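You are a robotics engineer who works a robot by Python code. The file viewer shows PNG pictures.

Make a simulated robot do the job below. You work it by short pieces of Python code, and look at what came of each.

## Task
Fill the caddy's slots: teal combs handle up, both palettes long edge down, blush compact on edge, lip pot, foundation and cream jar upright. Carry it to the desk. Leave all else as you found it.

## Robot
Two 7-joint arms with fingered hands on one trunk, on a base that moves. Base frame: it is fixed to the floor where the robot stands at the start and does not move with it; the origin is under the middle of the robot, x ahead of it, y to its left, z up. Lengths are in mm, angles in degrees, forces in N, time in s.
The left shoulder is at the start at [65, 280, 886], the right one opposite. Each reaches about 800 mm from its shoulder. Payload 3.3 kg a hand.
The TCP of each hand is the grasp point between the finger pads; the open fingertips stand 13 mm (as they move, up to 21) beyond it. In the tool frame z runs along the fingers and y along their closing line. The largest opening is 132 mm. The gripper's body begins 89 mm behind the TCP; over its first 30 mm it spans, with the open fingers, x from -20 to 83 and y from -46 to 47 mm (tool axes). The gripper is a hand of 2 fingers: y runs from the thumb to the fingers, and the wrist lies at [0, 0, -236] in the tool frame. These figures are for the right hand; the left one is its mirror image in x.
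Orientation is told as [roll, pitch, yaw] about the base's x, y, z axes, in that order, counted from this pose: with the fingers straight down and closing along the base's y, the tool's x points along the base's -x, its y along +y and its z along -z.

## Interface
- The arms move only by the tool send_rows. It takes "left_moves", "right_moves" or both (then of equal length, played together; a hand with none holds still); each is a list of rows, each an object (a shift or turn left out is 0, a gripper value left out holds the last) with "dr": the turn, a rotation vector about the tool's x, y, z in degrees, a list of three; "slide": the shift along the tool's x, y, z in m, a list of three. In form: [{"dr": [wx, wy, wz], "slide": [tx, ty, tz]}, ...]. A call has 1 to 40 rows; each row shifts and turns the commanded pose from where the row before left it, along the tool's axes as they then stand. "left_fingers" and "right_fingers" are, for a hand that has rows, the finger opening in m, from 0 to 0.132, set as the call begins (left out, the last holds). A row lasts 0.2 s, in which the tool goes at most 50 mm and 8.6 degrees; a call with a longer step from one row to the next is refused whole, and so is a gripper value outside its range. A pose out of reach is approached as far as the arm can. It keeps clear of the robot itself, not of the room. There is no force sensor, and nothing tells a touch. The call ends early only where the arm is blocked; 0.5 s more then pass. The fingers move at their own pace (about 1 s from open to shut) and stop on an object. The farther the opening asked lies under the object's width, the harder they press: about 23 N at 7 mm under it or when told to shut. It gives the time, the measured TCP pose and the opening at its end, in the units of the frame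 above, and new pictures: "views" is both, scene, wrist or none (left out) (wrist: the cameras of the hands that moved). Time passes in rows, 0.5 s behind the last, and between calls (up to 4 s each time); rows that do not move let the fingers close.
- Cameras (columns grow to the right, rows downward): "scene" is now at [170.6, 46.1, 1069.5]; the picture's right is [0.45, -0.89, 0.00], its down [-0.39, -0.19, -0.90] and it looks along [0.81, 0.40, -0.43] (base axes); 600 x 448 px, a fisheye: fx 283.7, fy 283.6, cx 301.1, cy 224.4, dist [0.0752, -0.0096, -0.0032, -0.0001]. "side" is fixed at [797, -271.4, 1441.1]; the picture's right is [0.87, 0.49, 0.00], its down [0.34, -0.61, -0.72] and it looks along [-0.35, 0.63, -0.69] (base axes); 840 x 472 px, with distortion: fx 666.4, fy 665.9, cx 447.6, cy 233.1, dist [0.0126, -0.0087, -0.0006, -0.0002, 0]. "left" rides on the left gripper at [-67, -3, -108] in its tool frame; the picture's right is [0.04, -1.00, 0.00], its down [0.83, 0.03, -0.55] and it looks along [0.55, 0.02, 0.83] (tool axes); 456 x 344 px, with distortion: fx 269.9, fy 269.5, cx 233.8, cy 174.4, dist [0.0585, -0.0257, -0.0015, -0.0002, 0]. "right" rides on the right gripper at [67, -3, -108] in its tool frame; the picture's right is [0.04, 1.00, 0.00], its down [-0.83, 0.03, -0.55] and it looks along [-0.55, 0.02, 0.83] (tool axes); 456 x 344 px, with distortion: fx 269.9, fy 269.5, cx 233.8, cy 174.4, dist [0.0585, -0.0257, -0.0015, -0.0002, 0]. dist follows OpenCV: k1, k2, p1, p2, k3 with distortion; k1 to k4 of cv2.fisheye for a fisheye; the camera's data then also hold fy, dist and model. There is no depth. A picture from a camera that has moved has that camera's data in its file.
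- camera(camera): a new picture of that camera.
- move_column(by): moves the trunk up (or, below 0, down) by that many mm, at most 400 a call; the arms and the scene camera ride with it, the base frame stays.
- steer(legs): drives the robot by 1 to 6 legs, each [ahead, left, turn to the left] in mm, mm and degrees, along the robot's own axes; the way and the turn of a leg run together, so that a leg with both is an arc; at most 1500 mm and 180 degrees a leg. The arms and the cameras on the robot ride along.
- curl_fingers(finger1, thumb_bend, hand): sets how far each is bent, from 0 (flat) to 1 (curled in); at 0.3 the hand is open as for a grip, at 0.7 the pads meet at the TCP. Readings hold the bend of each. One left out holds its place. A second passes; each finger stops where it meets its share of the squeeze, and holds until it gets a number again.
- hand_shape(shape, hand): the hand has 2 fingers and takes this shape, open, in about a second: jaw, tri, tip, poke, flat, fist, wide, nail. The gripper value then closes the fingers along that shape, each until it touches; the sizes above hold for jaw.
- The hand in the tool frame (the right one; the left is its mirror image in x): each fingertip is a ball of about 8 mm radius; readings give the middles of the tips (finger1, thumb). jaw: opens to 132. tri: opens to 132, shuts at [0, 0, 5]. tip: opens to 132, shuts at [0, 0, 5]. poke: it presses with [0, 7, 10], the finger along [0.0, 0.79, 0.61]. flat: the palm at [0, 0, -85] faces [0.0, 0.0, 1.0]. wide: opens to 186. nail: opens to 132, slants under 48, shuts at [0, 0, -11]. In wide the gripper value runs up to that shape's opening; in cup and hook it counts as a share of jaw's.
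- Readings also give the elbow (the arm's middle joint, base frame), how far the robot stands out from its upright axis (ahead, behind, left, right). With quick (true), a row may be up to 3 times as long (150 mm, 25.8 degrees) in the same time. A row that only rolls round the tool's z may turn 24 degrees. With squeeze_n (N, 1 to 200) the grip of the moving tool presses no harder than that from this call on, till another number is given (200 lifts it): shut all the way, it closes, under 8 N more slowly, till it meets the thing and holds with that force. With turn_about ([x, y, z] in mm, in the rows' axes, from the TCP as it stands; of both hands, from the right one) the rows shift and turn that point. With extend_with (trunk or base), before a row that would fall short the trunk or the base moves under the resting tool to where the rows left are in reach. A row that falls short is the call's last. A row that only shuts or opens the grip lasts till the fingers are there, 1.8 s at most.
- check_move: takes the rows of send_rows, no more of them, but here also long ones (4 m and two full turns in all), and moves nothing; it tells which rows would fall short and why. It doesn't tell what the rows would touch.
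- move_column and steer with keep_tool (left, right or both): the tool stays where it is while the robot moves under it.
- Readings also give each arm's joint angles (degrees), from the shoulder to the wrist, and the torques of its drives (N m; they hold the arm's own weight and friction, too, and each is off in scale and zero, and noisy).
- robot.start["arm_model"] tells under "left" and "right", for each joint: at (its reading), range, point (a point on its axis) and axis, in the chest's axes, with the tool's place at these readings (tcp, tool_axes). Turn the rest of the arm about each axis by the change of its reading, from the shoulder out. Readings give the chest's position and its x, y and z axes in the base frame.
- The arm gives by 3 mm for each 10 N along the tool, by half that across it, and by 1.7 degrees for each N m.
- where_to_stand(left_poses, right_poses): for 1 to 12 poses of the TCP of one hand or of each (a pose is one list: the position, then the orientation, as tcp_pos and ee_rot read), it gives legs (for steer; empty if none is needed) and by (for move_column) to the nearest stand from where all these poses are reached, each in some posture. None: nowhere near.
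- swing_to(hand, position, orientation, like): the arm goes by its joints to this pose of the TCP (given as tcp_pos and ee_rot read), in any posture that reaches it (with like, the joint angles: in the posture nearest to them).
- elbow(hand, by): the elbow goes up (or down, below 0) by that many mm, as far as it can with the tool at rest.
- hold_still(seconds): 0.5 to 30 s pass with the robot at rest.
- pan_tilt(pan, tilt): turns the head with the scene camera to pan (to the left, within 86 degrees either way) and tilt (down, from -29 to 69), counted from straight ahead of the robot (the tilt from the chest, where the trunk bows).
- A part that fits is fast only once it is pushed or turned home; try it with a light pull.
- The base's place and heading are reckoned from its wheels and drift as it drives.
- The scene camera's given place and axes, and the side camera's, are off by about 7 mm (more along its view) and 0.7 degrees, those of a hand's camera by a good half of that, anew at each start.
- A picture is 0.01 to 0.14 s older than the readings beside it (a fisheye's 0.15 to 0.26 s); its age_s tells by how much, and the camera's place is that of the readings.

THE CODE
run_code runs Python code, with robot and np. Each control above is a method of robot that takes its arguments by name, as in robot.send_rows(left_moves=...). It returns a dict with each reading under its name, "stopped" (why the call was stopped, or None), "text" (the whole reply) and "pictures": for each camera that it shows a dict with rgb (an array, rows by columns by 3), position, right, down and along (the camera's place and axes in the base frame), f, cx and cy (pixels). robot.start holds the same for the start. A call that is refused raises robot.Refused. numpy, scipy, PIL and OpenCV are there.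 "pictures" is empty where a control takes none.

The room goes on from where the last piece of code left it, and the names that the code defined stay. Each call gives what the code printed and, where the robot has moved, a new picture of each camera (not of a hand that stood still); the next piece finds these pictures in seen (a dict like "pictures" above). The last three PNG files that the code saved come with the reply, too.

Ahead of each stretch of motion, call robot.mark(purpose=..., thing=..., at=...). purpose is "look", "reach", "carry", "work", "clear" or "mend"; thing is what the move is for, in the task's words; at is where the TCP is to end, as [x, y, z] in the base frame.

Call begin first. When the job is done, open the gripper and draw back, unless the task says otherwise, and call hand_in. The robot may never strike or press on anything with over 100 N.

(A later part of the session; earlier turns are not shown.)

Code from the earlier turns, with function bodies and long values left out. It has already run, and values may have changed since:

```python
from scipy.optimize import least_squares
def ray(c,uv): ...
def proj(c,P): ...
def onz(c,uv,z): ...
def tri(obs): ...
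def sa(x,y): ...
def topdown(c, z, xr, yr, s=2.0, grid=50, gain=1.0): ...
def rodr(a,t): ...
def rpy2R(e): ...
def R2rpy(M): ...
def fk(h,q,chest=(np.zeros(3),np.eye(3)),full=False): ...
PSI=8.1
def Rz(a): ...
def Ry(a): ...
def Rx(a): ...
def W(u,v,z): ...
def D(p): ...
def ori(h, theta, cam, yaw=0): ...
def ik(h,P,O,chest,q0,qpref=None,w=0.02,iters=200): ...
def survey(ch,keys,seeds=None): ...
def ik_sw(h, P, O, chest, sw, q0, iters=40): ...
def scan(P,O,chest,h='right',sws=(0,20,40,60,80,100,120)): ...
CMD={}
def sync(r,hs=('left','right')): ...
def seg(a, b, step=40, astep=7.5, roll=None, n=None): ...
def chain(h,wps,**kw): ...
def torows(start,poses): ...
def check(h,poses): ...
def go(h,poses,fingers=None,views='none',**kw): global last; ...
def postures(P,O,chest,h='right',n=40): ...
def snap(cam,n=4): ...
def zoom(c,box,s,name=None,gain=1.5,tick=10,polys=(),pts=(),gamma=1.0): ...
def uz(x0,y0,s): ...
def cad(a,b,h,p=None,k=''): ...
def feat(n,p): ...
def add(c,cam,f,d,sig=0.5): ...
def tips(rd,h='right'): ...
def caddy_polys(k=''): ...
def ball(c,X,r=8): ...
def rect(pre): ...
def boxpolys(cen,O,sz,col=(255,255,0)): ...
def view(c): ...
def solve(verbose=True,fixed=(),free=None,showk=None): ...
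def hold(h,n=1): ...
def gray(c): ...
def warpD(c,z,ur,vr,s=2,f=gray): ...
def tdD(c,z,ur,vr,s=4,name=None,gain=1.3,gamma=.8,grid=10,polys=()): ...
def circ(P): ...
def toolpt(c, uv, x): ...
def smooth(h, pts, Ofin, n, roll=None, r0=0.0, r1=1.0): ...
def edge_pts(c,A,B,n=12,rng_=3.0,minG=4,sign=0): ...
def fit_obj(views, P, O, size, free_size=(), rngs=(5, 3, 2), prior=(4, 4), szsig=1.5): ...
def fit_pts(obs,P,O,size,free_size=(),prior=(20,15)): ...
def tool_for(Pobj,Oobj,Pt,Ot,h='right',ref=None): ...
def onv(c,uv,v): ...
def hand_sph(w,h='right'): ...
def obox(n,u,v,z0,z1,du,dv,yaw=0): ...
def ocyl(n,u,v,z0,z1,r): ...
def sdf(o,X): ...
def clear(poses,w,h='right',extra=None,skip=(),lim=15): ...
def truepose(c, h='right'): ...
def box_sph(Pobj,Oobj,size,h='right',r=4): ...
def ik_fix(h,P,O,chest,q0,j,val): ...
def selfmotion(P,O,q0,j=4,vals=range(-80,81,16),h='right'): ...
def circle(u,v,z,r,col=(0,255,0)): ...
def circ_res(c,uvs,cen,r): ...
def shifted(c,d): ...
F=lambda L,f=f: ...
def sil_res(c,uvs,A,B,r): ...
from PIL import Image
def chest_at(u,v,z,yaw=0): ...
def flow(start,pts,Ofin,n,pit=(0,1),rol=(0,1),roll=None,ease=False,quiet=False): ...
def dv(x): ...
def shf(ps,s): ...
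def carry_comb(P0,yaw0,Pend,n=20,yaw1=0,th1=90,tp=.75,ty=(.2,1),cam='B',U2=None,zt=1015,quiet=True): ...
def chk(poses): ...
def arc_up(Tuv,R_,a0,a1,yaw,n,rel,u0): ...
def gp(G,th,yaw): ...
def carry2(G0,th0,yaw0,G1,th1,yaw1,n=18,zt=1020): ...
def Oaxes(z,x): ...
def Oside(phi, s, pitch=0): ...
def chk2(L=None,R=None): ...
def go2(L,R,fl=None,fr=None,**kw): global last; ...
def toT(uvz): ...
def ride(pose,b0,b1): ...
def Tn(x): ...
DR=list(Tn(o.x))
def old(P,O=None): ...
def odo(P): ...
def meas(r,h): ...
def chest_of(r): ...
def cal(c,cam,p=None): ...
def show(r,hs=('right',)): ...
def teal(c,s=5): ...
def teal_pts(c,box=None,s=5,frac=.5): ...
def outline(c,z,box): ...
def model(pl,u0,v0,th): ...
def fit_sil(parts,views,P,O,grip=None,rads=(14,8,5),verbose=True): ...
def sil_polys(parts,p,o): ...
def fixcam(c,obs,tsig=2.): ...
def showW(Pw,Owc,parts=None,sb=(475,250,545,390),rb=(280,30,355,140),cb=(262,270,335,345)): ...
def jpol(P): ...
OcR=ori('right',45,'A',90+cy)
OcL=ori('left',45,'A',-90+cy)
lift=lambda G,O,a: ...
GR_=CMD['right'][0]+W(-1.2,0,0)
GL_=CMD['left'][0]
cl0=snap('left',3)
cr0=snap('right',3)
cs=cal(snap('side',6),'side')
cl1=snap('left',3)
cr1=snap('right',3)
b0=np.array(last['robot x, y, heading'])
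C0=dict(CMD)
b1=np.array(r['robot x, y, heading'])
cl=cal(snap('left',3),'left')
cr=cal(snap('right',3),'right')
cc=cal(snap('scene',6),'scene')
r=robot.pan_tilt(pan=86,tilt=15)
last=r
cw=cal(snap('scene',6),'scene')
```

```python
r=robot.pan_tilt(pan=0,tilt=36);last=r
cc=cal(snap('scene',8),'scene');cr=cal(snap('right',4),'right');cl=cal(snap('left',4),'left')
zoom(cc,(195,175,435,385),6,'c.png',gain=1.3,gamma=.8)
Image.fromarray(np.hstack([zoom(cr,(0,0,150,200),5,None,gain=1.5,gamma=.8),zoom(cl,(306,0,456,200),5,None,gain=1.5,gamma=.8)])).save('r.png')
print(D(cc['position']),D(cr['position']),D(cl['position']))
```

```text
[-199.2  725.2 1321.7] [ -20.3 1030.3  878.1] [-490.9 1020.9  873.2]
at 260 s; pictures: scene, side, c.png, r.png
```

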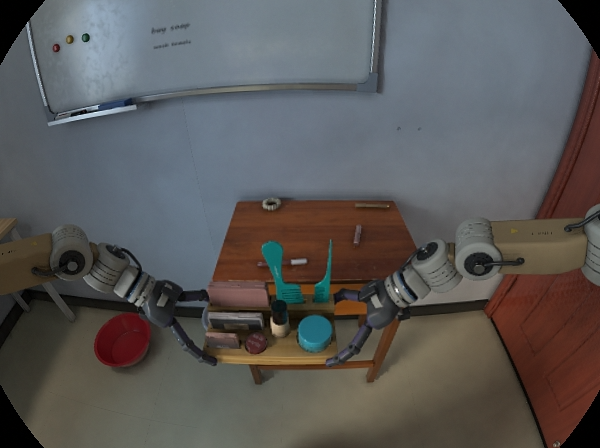

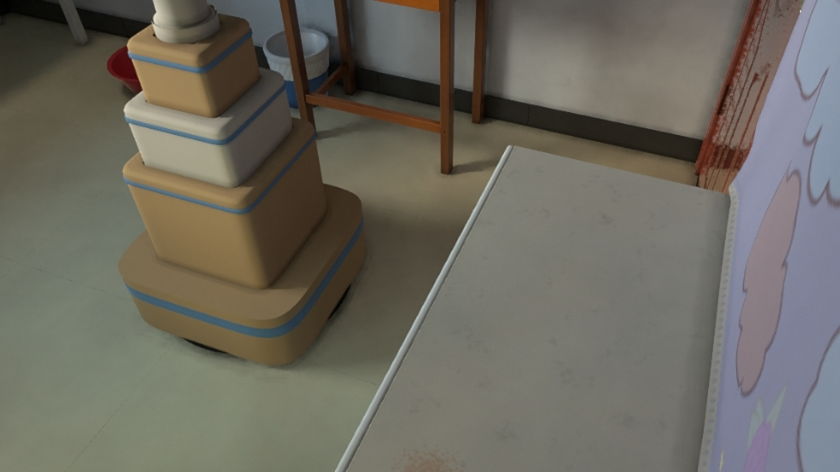

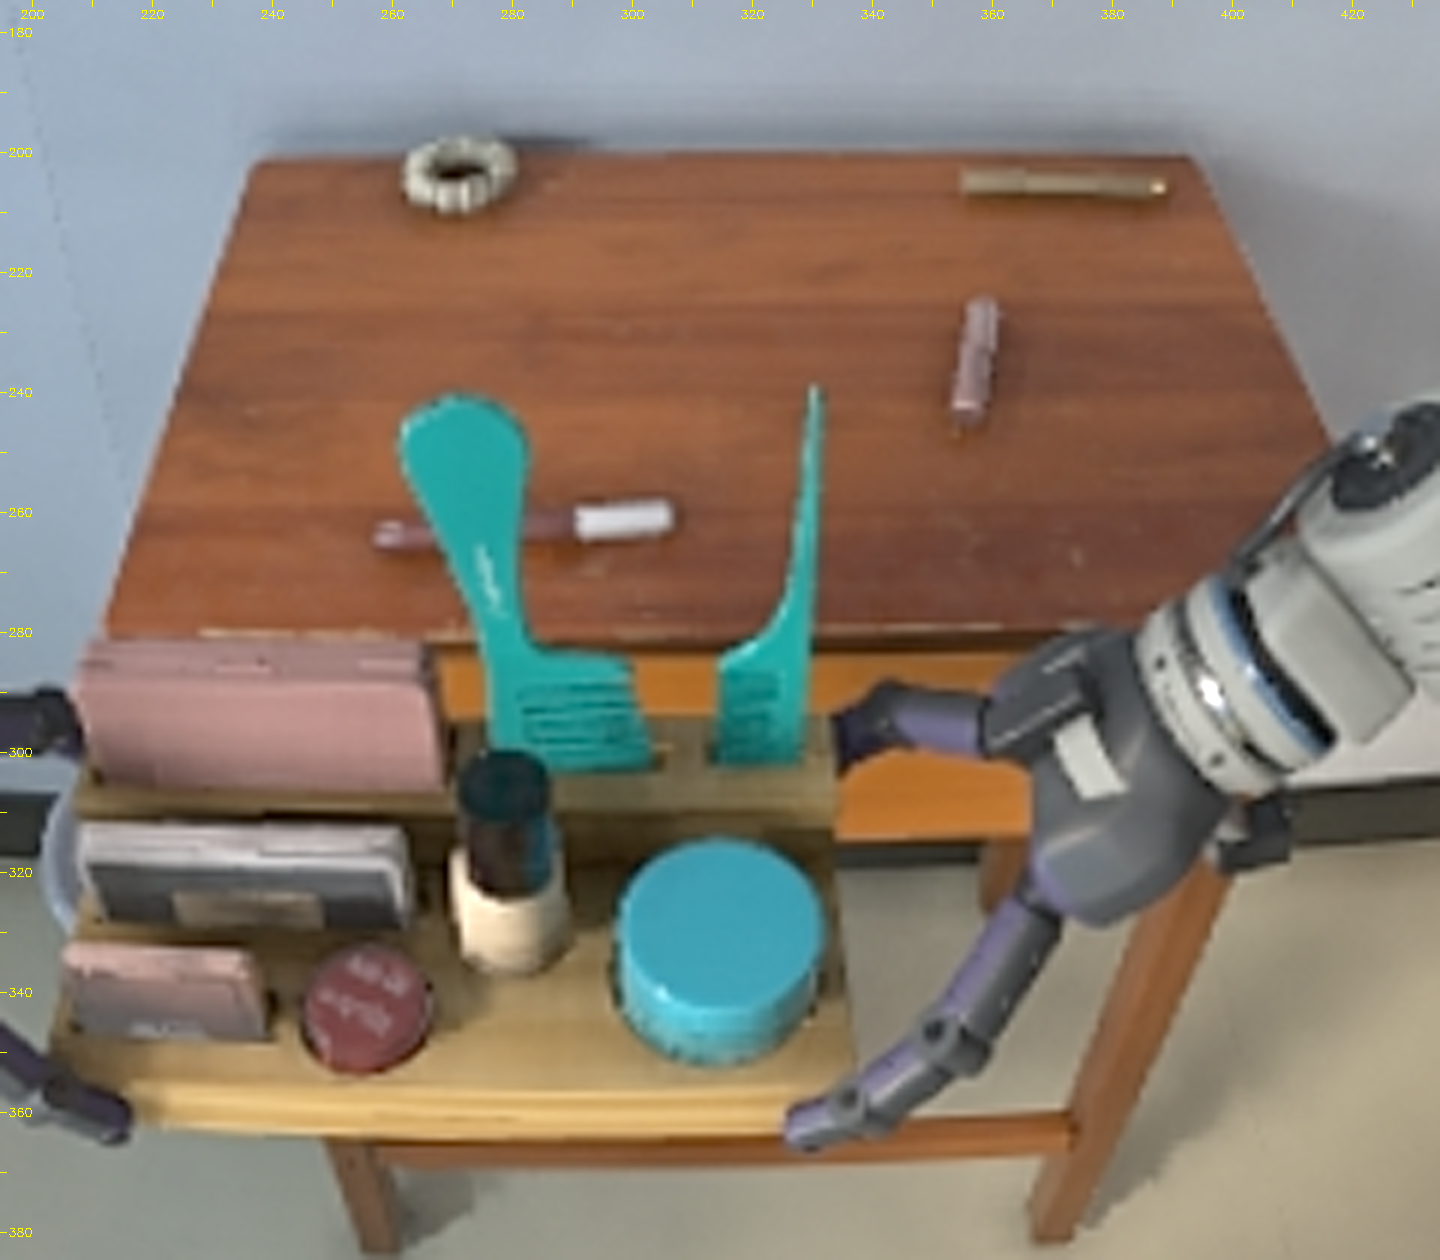

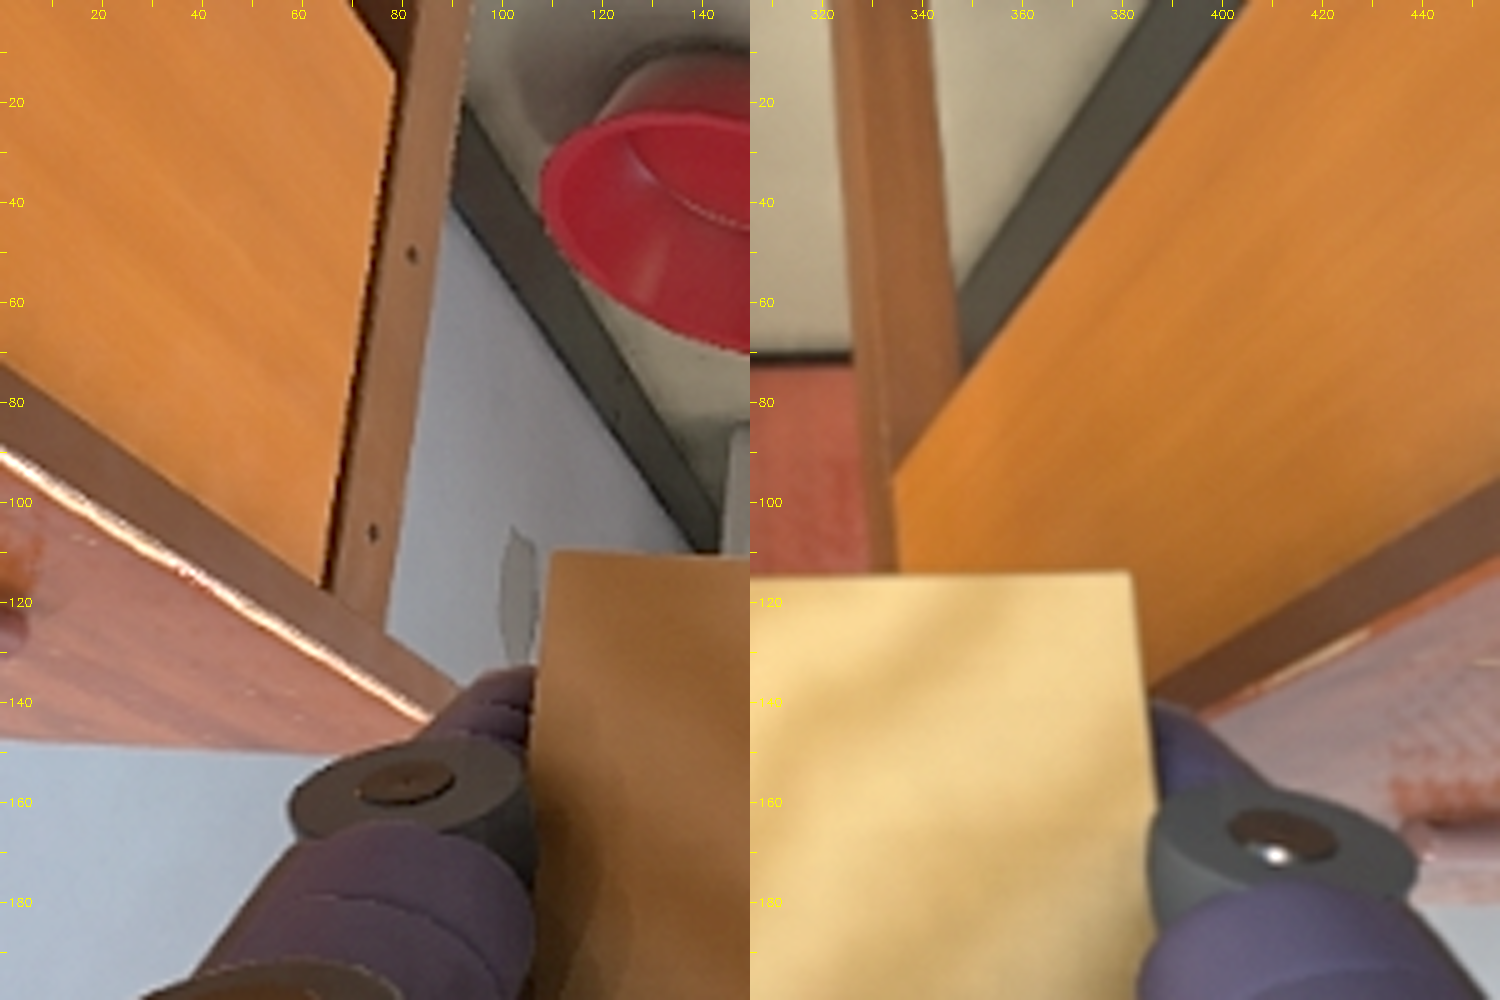

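```python
def line_res(c,uvs,A,d):
    o=[]
    for uv in uvs:
        rr=ray(c,uv);n=np.cross(rr,d);n/=np.linalg.norm(n);t=np.linalg.lstsq(np.c_[rr,-d],A-c['position'],rcond=None)[0][0]
        o.append((A-c['position'])@n*270/abs(t))
    return np.array(o)
def res(x):
    U,V,Z,yw=x;A=W(U,V,Z);du_=Rz(PSI+yw)[:,0];dv_=Rz(PSI+yw)[:,1]
    return np.r_[line_res(cr,[(0.5,91),(85,143.5)],A,du_),line_res(cl,[(455.5,113),(396,144)],A,du_)/3,line_res(cc,[(250,280),(340,279.5),(380,278.7)],A,du_)/1.5,
                 line_res(cr,[(0,147.5),(70,150.5)],A,dv_),line_res(cc,[(236.5,203),(212,280)],A,dv_)/1.5]
o=least_squares(res,[-445,1235,757,0]);print(o.x.round(1),o.fun.round(1));ZD=o.x[2]
fc_=uz(195,175,6)
for nm,px,z in [('BL',(255,160),0),('BR',(1192,157),0),('FL',(100,640),0),('gloss L',(375,537),8),('gloss R',(675,515),8),('tube F',(966,420),9),('tube B',(985,298),9),('ring F',(460,210),5),('pencil L',(962,182),6)]:
    print(nm,D(onz(cc,fc_(*px),ZD+z)).round())
print('legs',[D(onz(cc,fc_(*p),0)).round() for p in [(380,1252),(1052,1240)]])
print(D(old(np.r_[last['robot x, y, heading'][:2],0])),last['stands out'])
tdD(cc,ZD,(-500,200),(1200,1680),1.6,'top.png',gain=1.3,grid=50)
```

```text
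[-433.  1216.5  773.9    0.4] [-0.4  0.3  0.7  0.5 -0.2  0.1  0.   0.3 -0.3 -0.   0.1]
BL [-436. 1598.  774.]
BR [ 146. 1607.  774.]
FL [-434. 1208.  774.]
gloss L [-318. 1267.  782.]
gloss R [-183. 1282.  782.]
tube F [ -40. 1347.  783.]
tube B [ -15. 1447.  783.]
ring F [-303. 1535.  779.]
pencil L [  -9. 1565.  780.]
legs [array([-400., 1248.,    0.]), array([ 128., 1252.,    0.])]
[-197.4  609.4    0. ] [492.0, 308.0, 555.0, 487.0]
at 260 s; pictures: top.png
```

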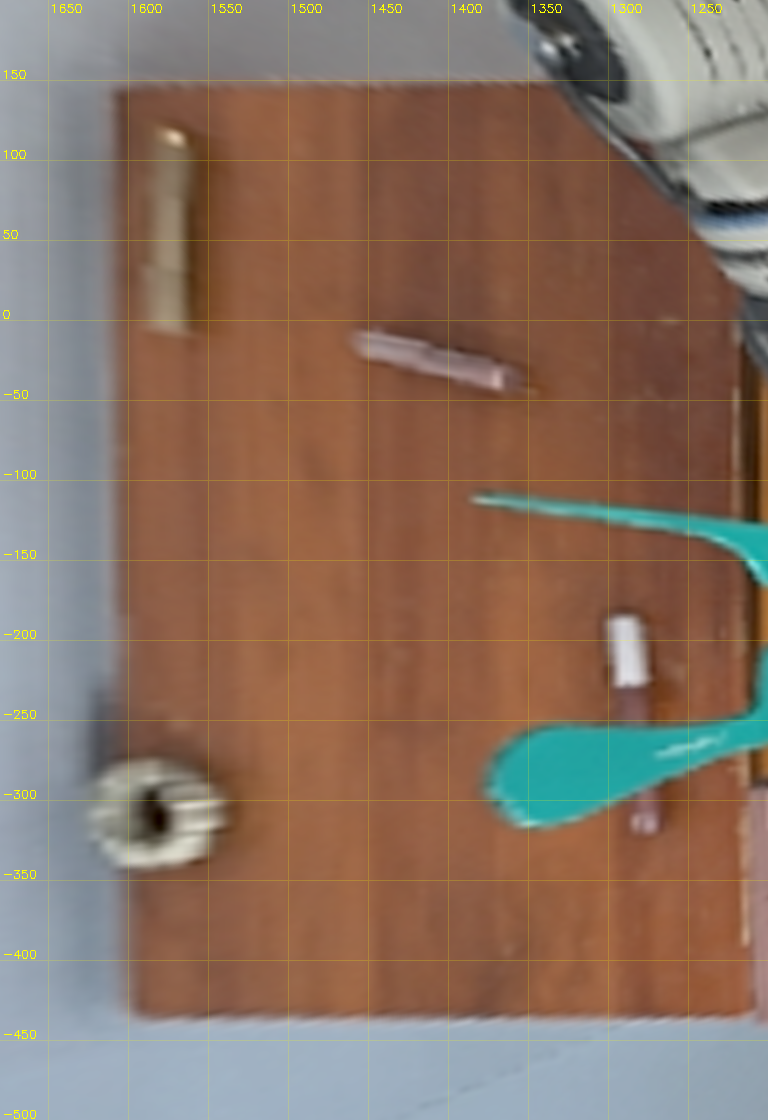

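```python
robot.mark(purpose='carry',thing='caddy',at=odo(W(-105,1405,795)))
b0=np.array(last['robot x, y, heading']);C0=dict(CMD)
r=robot.steer(legs=[[295,-52,0]]);last=r;show(r,('left','right'))
b1=np.array(r['robot x, y, heading']);print(b1,D(old(np.r_[b1[:2],0])))
for h in('left','right'):
    Po,Oo=DR[0]@C0[h][0]+DR[1],DR[0]@C0[h][1];CMD[h]=old(*ride((Po,Oo),b0,b1));print(h,D(CMD[h][0]),D(meas(last,h)[0]))
mid=(meas(last,'left')[0]+meas(last,'right')[0])/2;dv0=1403-D(mid)[1];print(D(mid),dv0)
t=np.arange(1,8)/7;s=3*t**2-2*t**3
Lp=[(CMD['left'][0]+W(0,dv0*a,-12*a*a),CMD['left'][1]) for a in s];Rp=[(CMD['right'][0]+W(0,dv0*a,-12*a*a),CMD['right'][1]) for a in s]
res=chk2(Lp+[(Lp[-1][0]-[0,0,45],Lp[-1][1])],Rp+[(Rp[-1][0]-[0,0,45],Rp[-1][1])]);print(res)
if res=='OK' and not r['stopped']: r=go2(Lp,Rp)
cc=cal(snap('scene',8),'scene');cr=cal(snap('right',4),'right');cl=cal(snap('left',4),'left')
zoom(cc,(150,190,480,410),4.4,'c.png',gain=1.3,gamma=.8)
Image.fromarray(np.hstack([zoom(c_,(0,0,456,300),2,None,gain=1.5,gamma=.8) for c_ in(cl,cr)])).save('r.png')
```

```text
stopped: None t 262.4
left tcpD [-320.1 1308.6  845.6] rot [1.0, 45.5, -169.7] w 122.1 tips [[-0.4, 67.2, 6.0], [0.2, -65.0, 5.7]] q [89.5, 49.7, -105.9, 96.3, -37.1, 26.4, -35.8] tq [14.04, 0.23, 7.56, -0.45, 1.86, 0.59, -0.1] elbD [-636.6 1127.6 1134.3]
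right tcpD [-102.5 1309.6  845.8] rot [-0.3, -45.4, -169.6] w 116.0 tips [[0.2, 65.4, 6.0], [-0.2, -64.4, 5.4]] q [94.8, 32.5, -116.2, 97.2, -22.9, 17.7, -20.5] tq [15.9, 0.78, 8.11, -1.19, 1.83, 0.52, 0.0] elbD [ 261.5 1192.9 1151.5]
base [-284.1, 870.4, 99.3] chest [-283.8, 884.1, 1152.7] [-0.1603, 0.9861, -0.0434] travel [-433.0, 328.0]
[-284.1  870.4   99.3] [-153.1  896.7    0. ]
left [-328.  1305.8  843. ] [-320.1 1308.6  845.6]
right [-110.3 1310.   843. ] [-102.5 1309.6  845.8]
[-211.3 1309.1  845.7] 93.86744967773552
OK
stopped: None t 264.2
left tcpD [-321.  1403.2  833.6] rot [0.9, 45.5, -169.7] w 122.4 tips [[-0.3, 65.7, 7.4], [0.2, -65.9, 6.8]] q [89.1, 31.2, -110.1, 60.7, -38.1, 44.5, -43.1] tq [18.26, -0.55, 7.4, -0.48, 1.85, 0.99, -0.06] elbD [-563.9 1178.3 1127.3]
right tcpD [-101.8 1406.4  833.5] rot [-0.2, -45.3, -169.7] w 115.9 tips [[0.2, 65.4, 6.0], [-0.2, -64.4, 5.4]] q [91.2, 19.1, -117.3, 63.3, -23.5, 38.0, -25.9] tq [19.15, -0.21, 8.35, -1.35, 2.04, 0.74, 0.02] elbD [ 198.3 1211.9 1134.3]
base [-284.1, 869.9, 99.3] chest [-285.0, 884.9, 1151.8] [-0.1603, 0.986, -0.0449] travel [-433.0, 328.0]
left errD [7.1 3.5 2.6] ang 0.88
!! off time_s: 264.2
left_tcp_pos: [-523.8, 1347.1, 833.6]
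left_ee_rot: [0.9, 45.5, -169.7]
left_gripper_width: 122.4
left_shape: jaw
left_bend: [0.35, 0.34]
left_fingertips: [[-0.3, 65.7, 7.4], [0.2, -65.9, 6.8]]
left_joint angles: [89.1, 31.2, -110.1, 60.7, -38.1, 44.5, -43.1]
left_joint torques: [18.26, -0.55, 7.4, -0.48, 1.85, 0.99, -0.06]
left_elbow: [-731.5, 1089.3, 1127.3]
right_tcp_pos: [-307.4, 
right errD [8.6 2.6 2.5] ang 0.36
!! off time_s: 264.2
left_tcp_pos: [-523.8, 1347.1, 833.6]
left_ee_rot: [0.9, 45.5, -169.7]
left_gripper_width: 122.4
left_shape: jaw
left_bend: [0.35, 0.34]
left_fingertips: [[-0.3, 65.7, 7.4], [0.2, -65.9, 6.8]]
left_joint angles: [89.1, 31.2, -110.1, 60.7, -38.1, 44.5, -43.1]
left_joint torques: [18.26, -0.55, 7.4, -0.48, 1.85, 0.99, -0.06]
left_elbow: [-731.5, 1089.3, 1127.3]
right_tcp_pos: [-307.4,
at 264 s; pictures: scene, right, left, side, c.png, r.png
```

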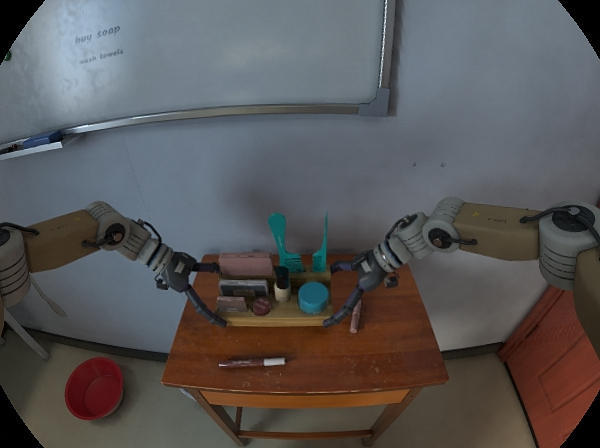

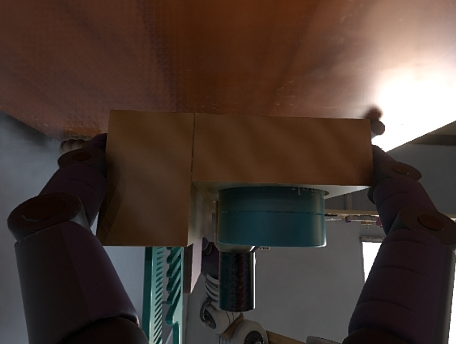

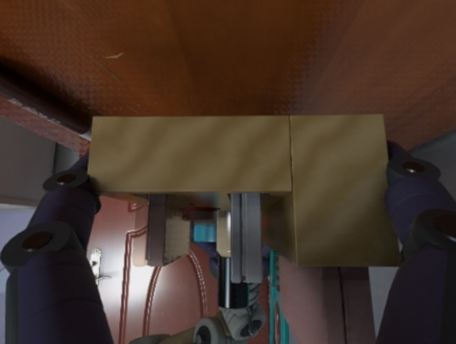

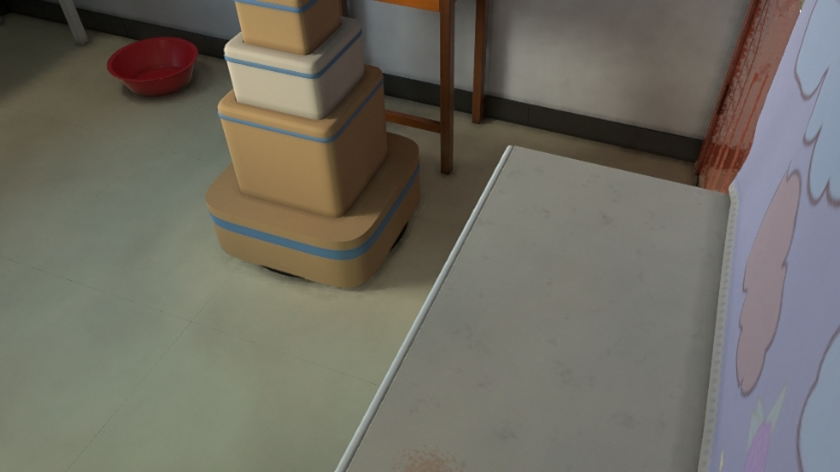

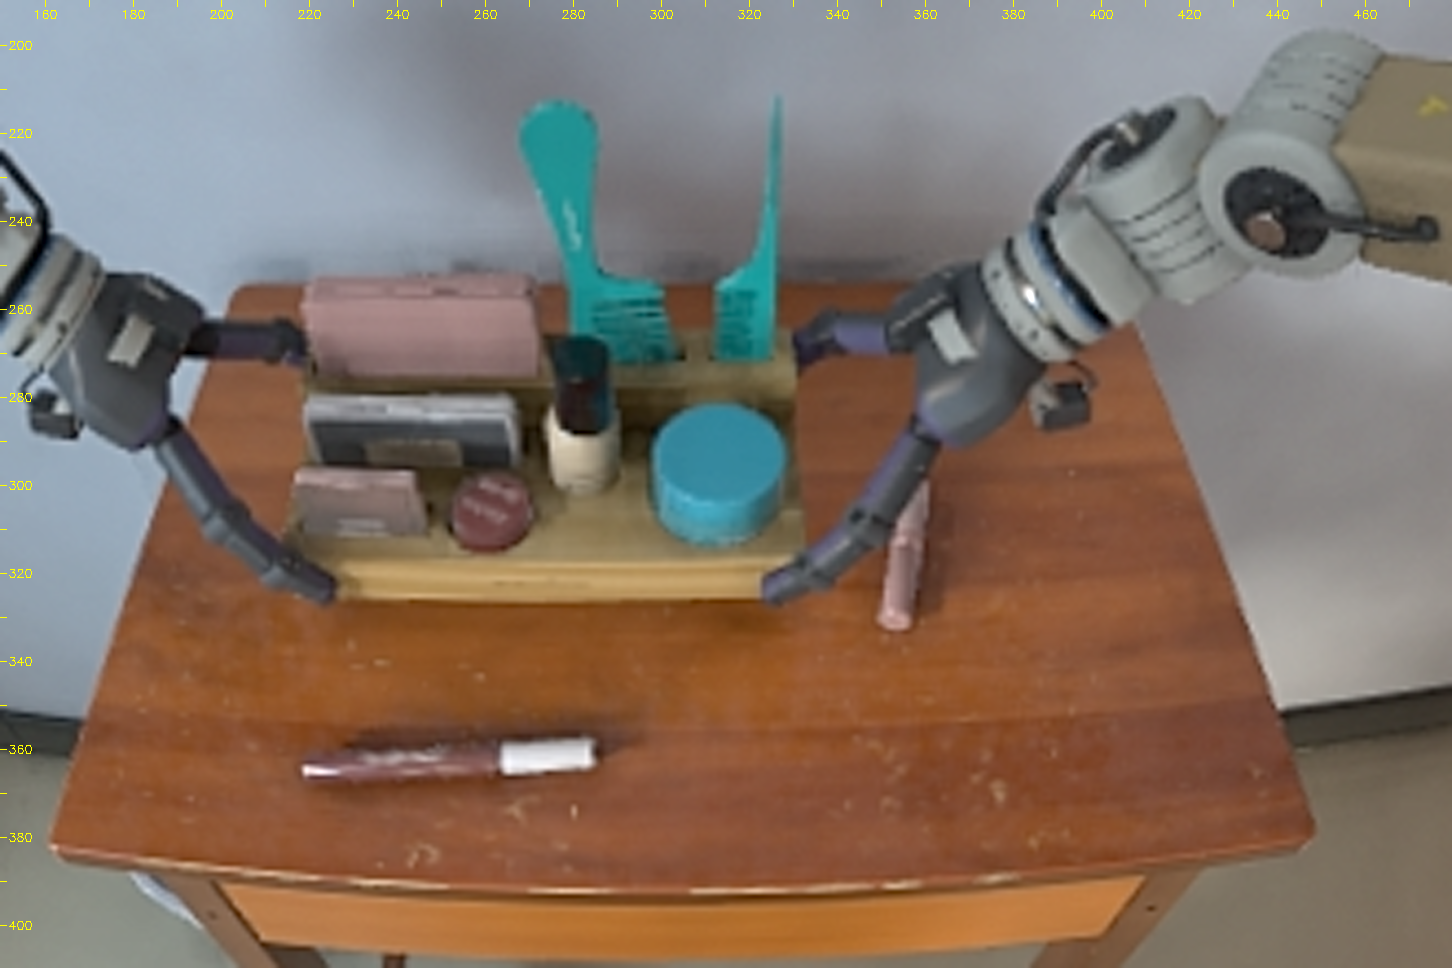

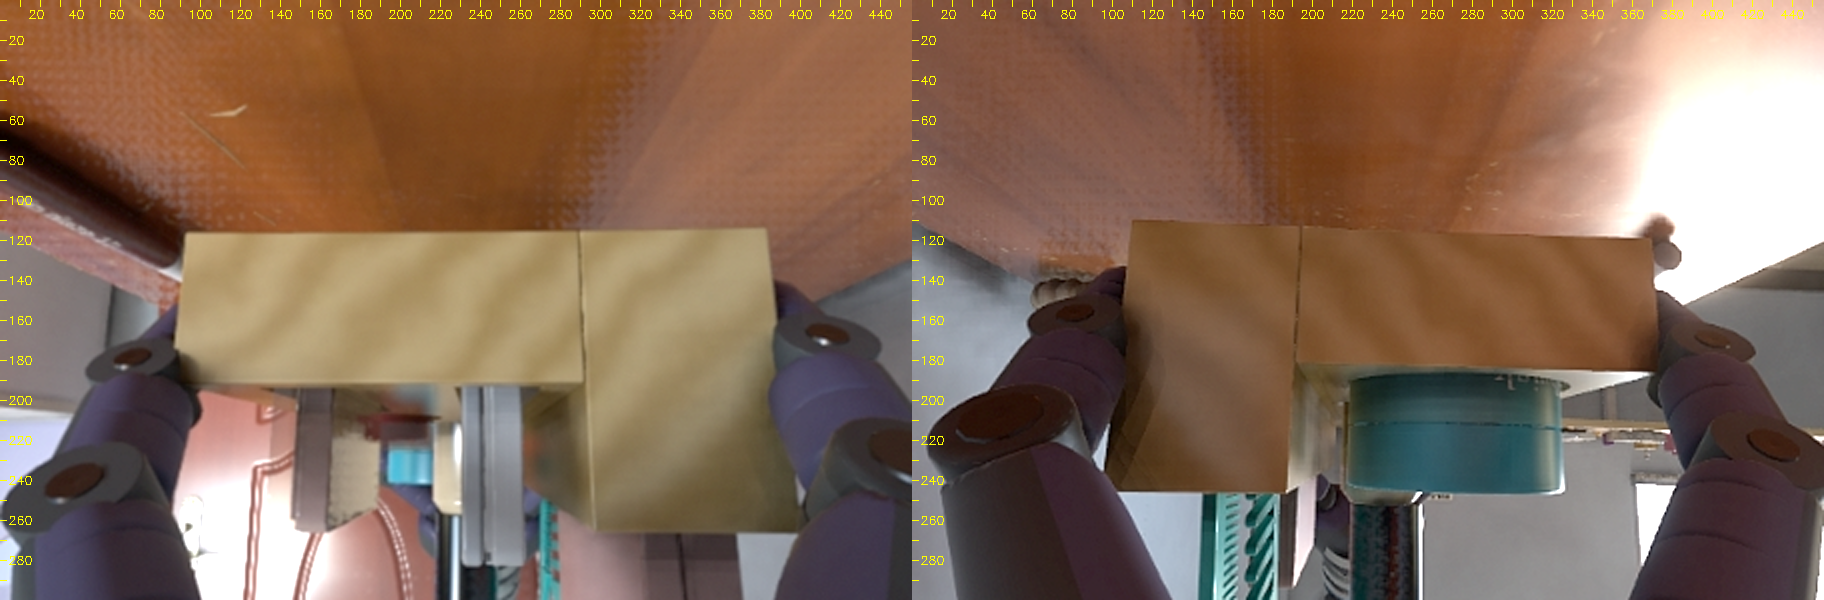

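```python
CMD['left']=(meas(last,'left')[0],Lp[-1][1]);CMD['right']=(meas(last,'right')[0],Rp[-1][1])
PL0,OLc=CMD['left'];PR0,ORc=CMD['right']
for ds in ([4,11,19,26,31],[34],[37],[40],[43],[46]):
    Lq=[(PL0-[0,0,d],OLc) for d in ds];Rq=[(PR0-[0,0,d],ORc) for d in ds]
    r=robot.send_rows(left_moves=torows(CMD['left'],Lq),right_moves=torows(CMD['right'],Rq));last=r;CMD['left']=Lq[-1];CMD['right']=Rq[-1]
    tl,tr_=r['left_joint torques'],r['right_joint torques']
    print(ds[-1],[round(meas(r,h)[0][2]-CMD[h][0][2],1) for h in('left','right')],tl,tr_,r['stopped'])
    if (tl[4]<1.25 and tr_[4]<1.35) or min(tl[4],tr_[4])<0.5:break
cc=cal(snap('scene',8),'scene');cr=cal(snap('right',4),'right');cl=cal(snap('left',4),'left')
zoom(cc,(150,190,480,410),4.4,'c.png',gain=1.3,gamma=.8)
Image.fromarray(np.hstack([zoom(c_,(0,0,456,300),2,None,gain=1.5,gamma=.8) for c_ in(cl,cr)])).save('r.png')
```

```text
31 [np.float64(-2.3), np.float64(0.0)] [17.76, 0.16, 6.95, -0.82, 1.72, 0.88, -0.05] [19.14, -0.18, 7.96, -1.45, 1.92, 0.82, -0.01] None
34 [np.float64(-1.3), np.float64(-0.7)] [17.57, -0.66, 6.96, -0.33, 1.73, 1.03, -0.09] [19.43, -0.8, 7.89, -1.75, 2.03, 0.75, 0.03] None
37 [np.float64(-1.9), np.float64(-0.3)] [17.73, -1.08, 6.63, -0.77, 1.83, 1.15, -0.1] [19.34, -0.44, 8.06, -1.25, 1.99, 0.83, 0.03] None
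40 [np.float64(0.9), np.float64(0.1)] [17.57, -1.32, 5.94, -0.83, 1.44, 0.99, -0.1] [19.35, -0.93, 7.8, -1.73, 2.08, 0.85, 0.0] None
43 [np.float64(3.4), np.float64(1.1)] [14.03, -0.33, 3.65, -0.87, 0.89, 0.08, -0.34] [18.31, -0.62, 7.03, -1.79, 1.83, 0.55, -0.13] None
46 [np.float64(5.0), np.float64(3.8)] [12.08, -0.12, 2.11, -1.04, 0.57, -0.62, -0.43] [15.79, -0.99, 4.92, -1.21, 1.14, 0.37, -0.25] None
at 268 s; pictures: scene, right, left, side, c.png, r.png
```

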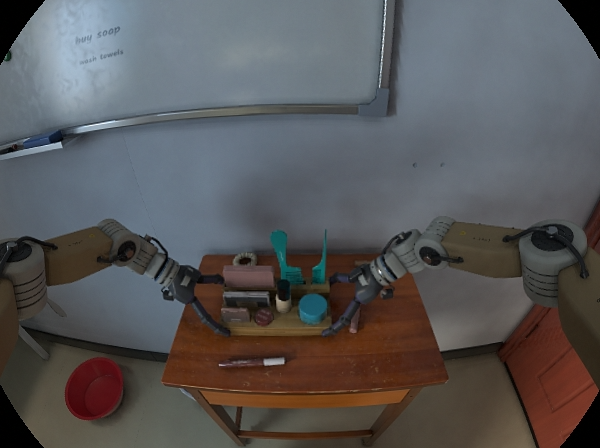

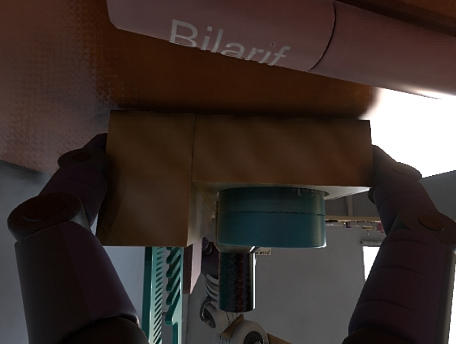

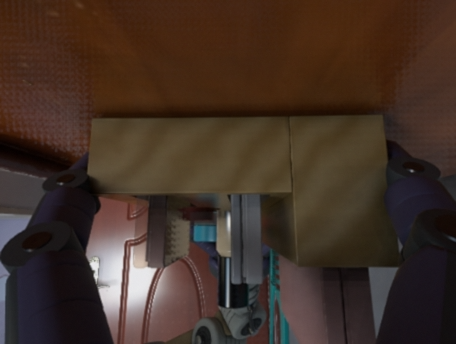

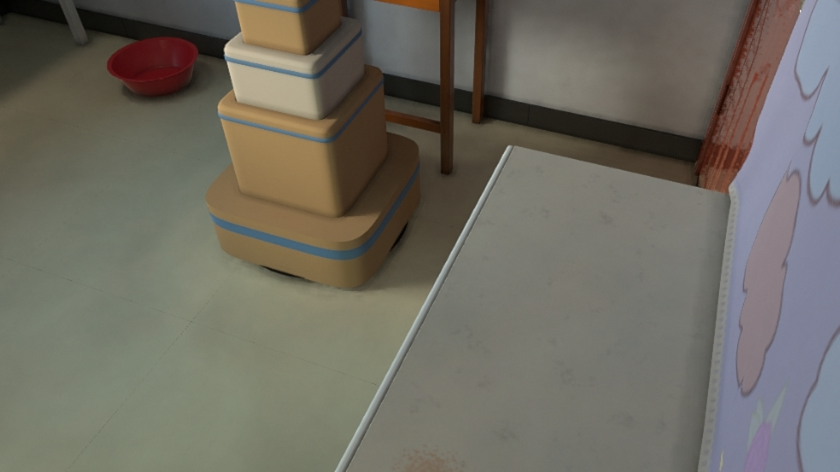

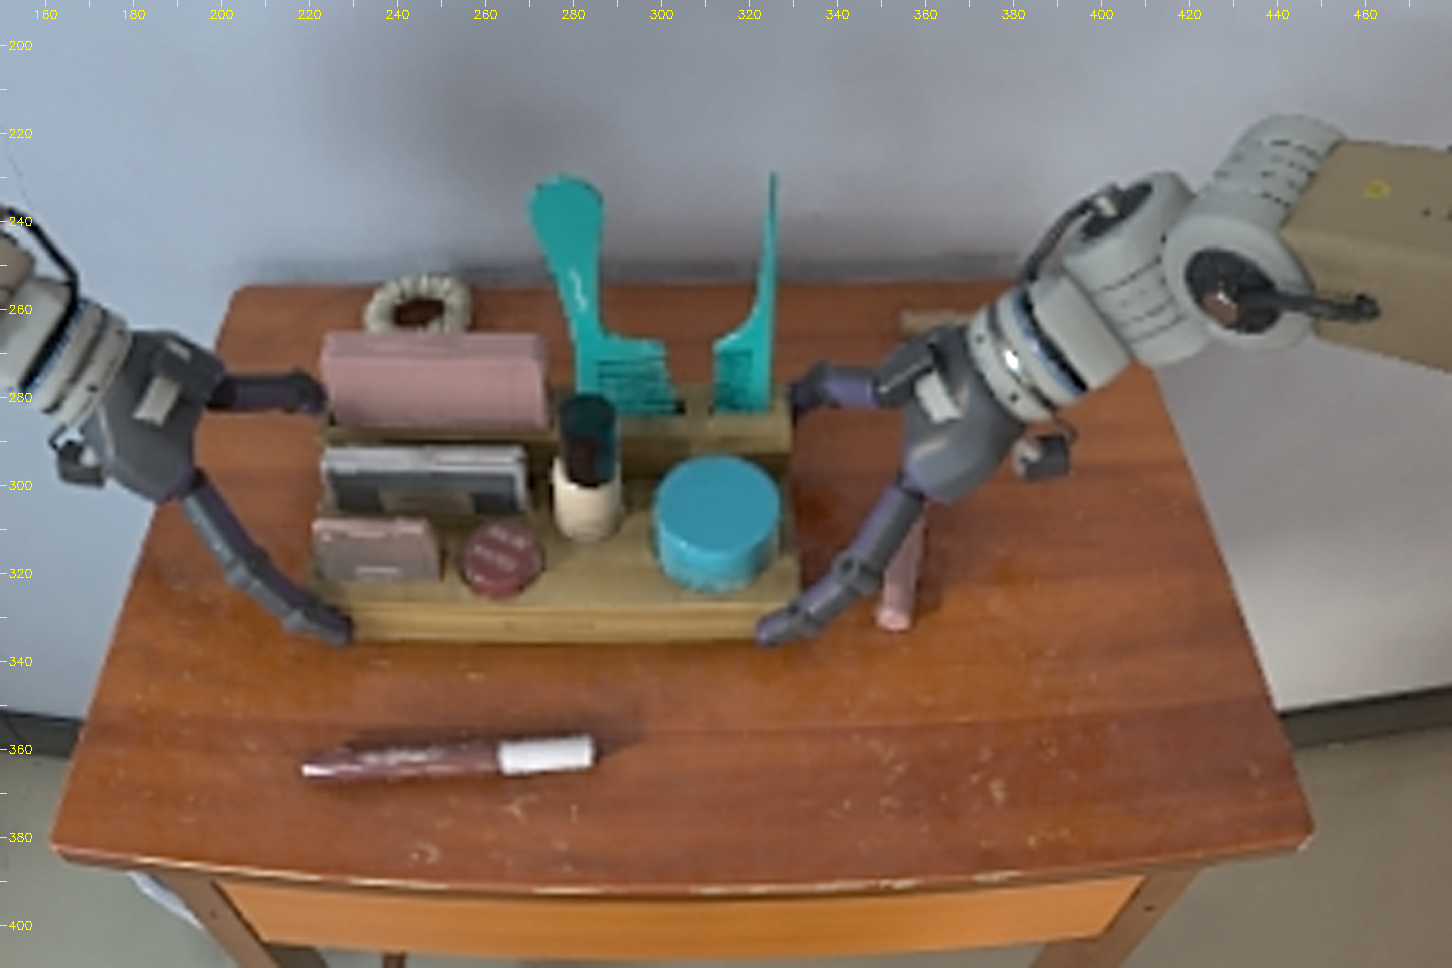

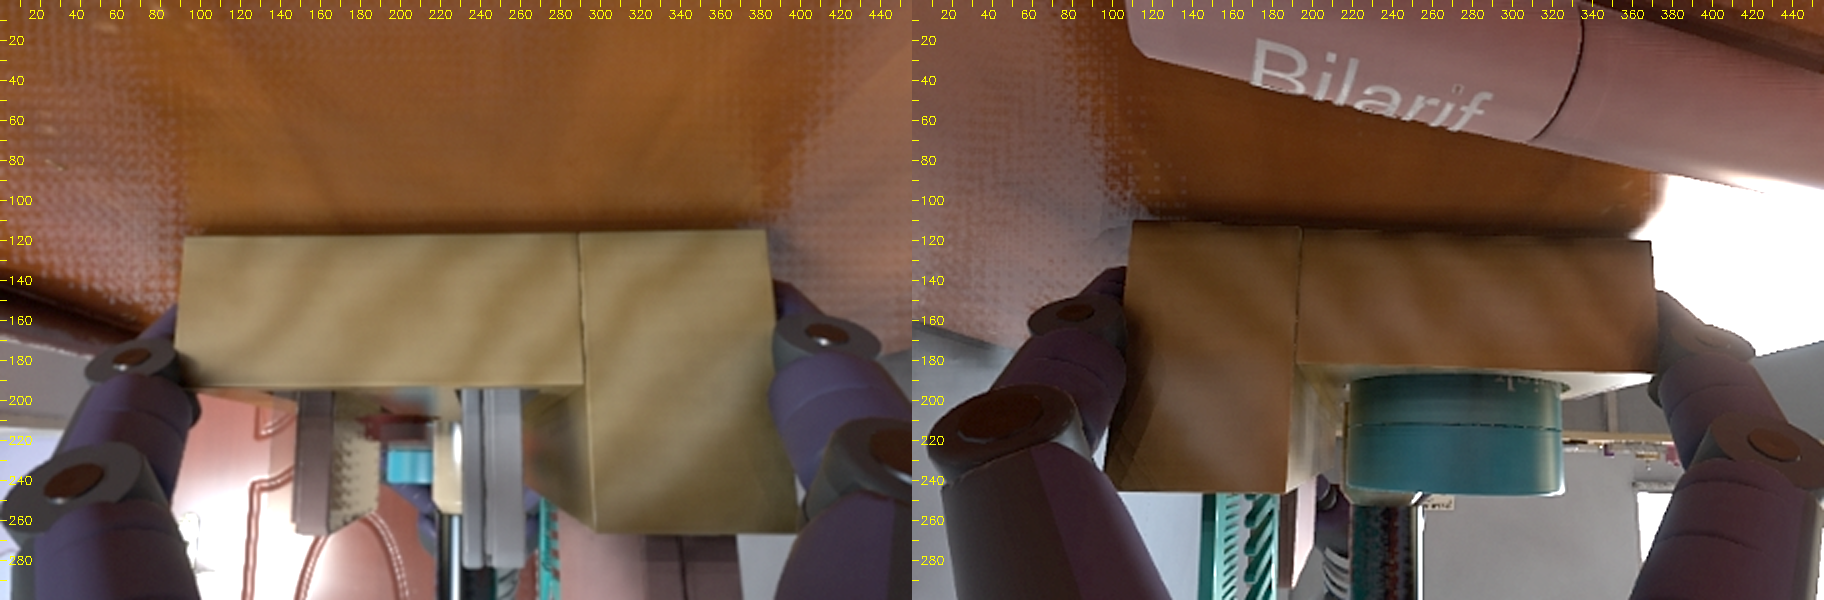

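```python
PLe=CMD['left'][0]+[0,0,2.5];PRe=CMD['right'][0]+[0,0,.5]
endR=PRe-ORc[:,2]*150+[0,0,15];endL=PLe-OLc[:,2]*150+[0,0,15]
robot.mark(purpose='clear',thing='caddy',at=odo(endR))
r=go2([(PLe,OLc)]*4,[(PRe,ORc)]*4,fl=132,fr=132)
print(r['left_gripper_width'],r['right_gripper_width'])
cr=snap('right',3);cl=snap('left',3)
if min(r['left_gripper_width'],r['right_gripper_width'])>128:
    ds=[5,15,32,58,88,116,138,150]
    Lq=[(PLe-OLc[:,2]*d+[0,0,15*(d/150)**2]+W(0,-40*(d/150)**3,0),OLc) for d in ds];Rq=[(PRe-ORc[:,2]*d+[0,0,15*(d/150)**2]+W(0,-40*(d/150)**3,0),ORc) for d in ds]
    res=chk2(Lq,Rq);print(res)
    if res=='OK': r=go2(Lq,Rq)
cc=cal(snap('scene',8),'scene');cr2=snap('right',4);cl2=snap('left',4)
zoom(cc,(190,215,400,385),6.5,'c.png',gain=1.3,gamma=.8)
Image.fromarray(np.hstack([zoom(c_,(0,0,456,344),2,None,gain=1.5,gamma=.8) for c_ in(cl2,cr2)])).save('r.png')
```

```text
stopped: None t 269.4
left tcpD [-320.3 1403.4  790.3] rot [0.9, 45.7, -169.6] w 131.1 tips [[-1.0, 71.8, 5.8], [0.1, -71.5, 6.4]] q [83.4, 27.5, -111.6, 53.0, -34.3, 46.3, -45.4] tq [14.1, 0.44, 4.04, -0.92, 0.83, -0.11, -0.17] elbD [-546.8 1182.3 1098.7]
right tcpD [-103.2 1405.5  788.3] rot [-0.2, -45.4, -170.0] w 131.2 tips [[-0.3, 74.0, 5.2], [-0.1, -76.4, 4.4]] q [84.9, 15.6, -118.6, 55.2, -20.7, 39.5, -28.6] tq [16.56, 0.78, 4.79, -2.05, 0.74, 0.28, -0.1] elbD [ 181.2 1211.  1105.1]
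base [-284.1, 869.9, 99.3] chest [-284.4, 885.1, 1151.1] [-0.1604, 0.9861, -0.0435] travel [-433.0, 328.0]
left errD [0.6 0.2 0.2] ang 0.98
right errD [-1.4 -0.9  0.3] ang 0.45
131.1 131.2
OK
stopped: None t 271.6
left tcpD [-429.4 1361.3  908.5] rot [0.9, 45.5, -169.6] w 131.2 tips [[-0.3, 73.8, 4.1], [-0.1, -74.4, 4.7]] q [103.3, 48.7, -115.9, 72.1, -48.0, 52.0, -50.2] tq [13.65, -1.55, 4.87, -1.69, 0.48, 0.49, -0.05] elbD [-638.6 1128.5 1179.2]
right tcpD [   1.8 1368.8  908.1] rot [-0.1, -45.4, -170.0] w 131.1 tips [[-0.3, 74.0, 5.2], [-0.4, -73.5, 5.1]] q [105.3, 40.1, -120.4, 84.4, -29.0, 40.7, -28.1] tq [15.04, -0.18, 6.11, -2.2, 0.75, 0.19, -0.1] elbD [ 295.9 1165.3 1193. ]
base [-284.1, 870.0, 99.3] chest [-284.9, 883.5, 1153.0] [-0.1603, 0.9861, -0.0431] travel [-433.0, 328.0]
left errD [-2.4  1.2 -2.7] ang 0.85
right errD [-2.5 -0.7 -1. ] ang 0.42
at 272 s; pictures: scene, right, left, side, c.png, r.png
```

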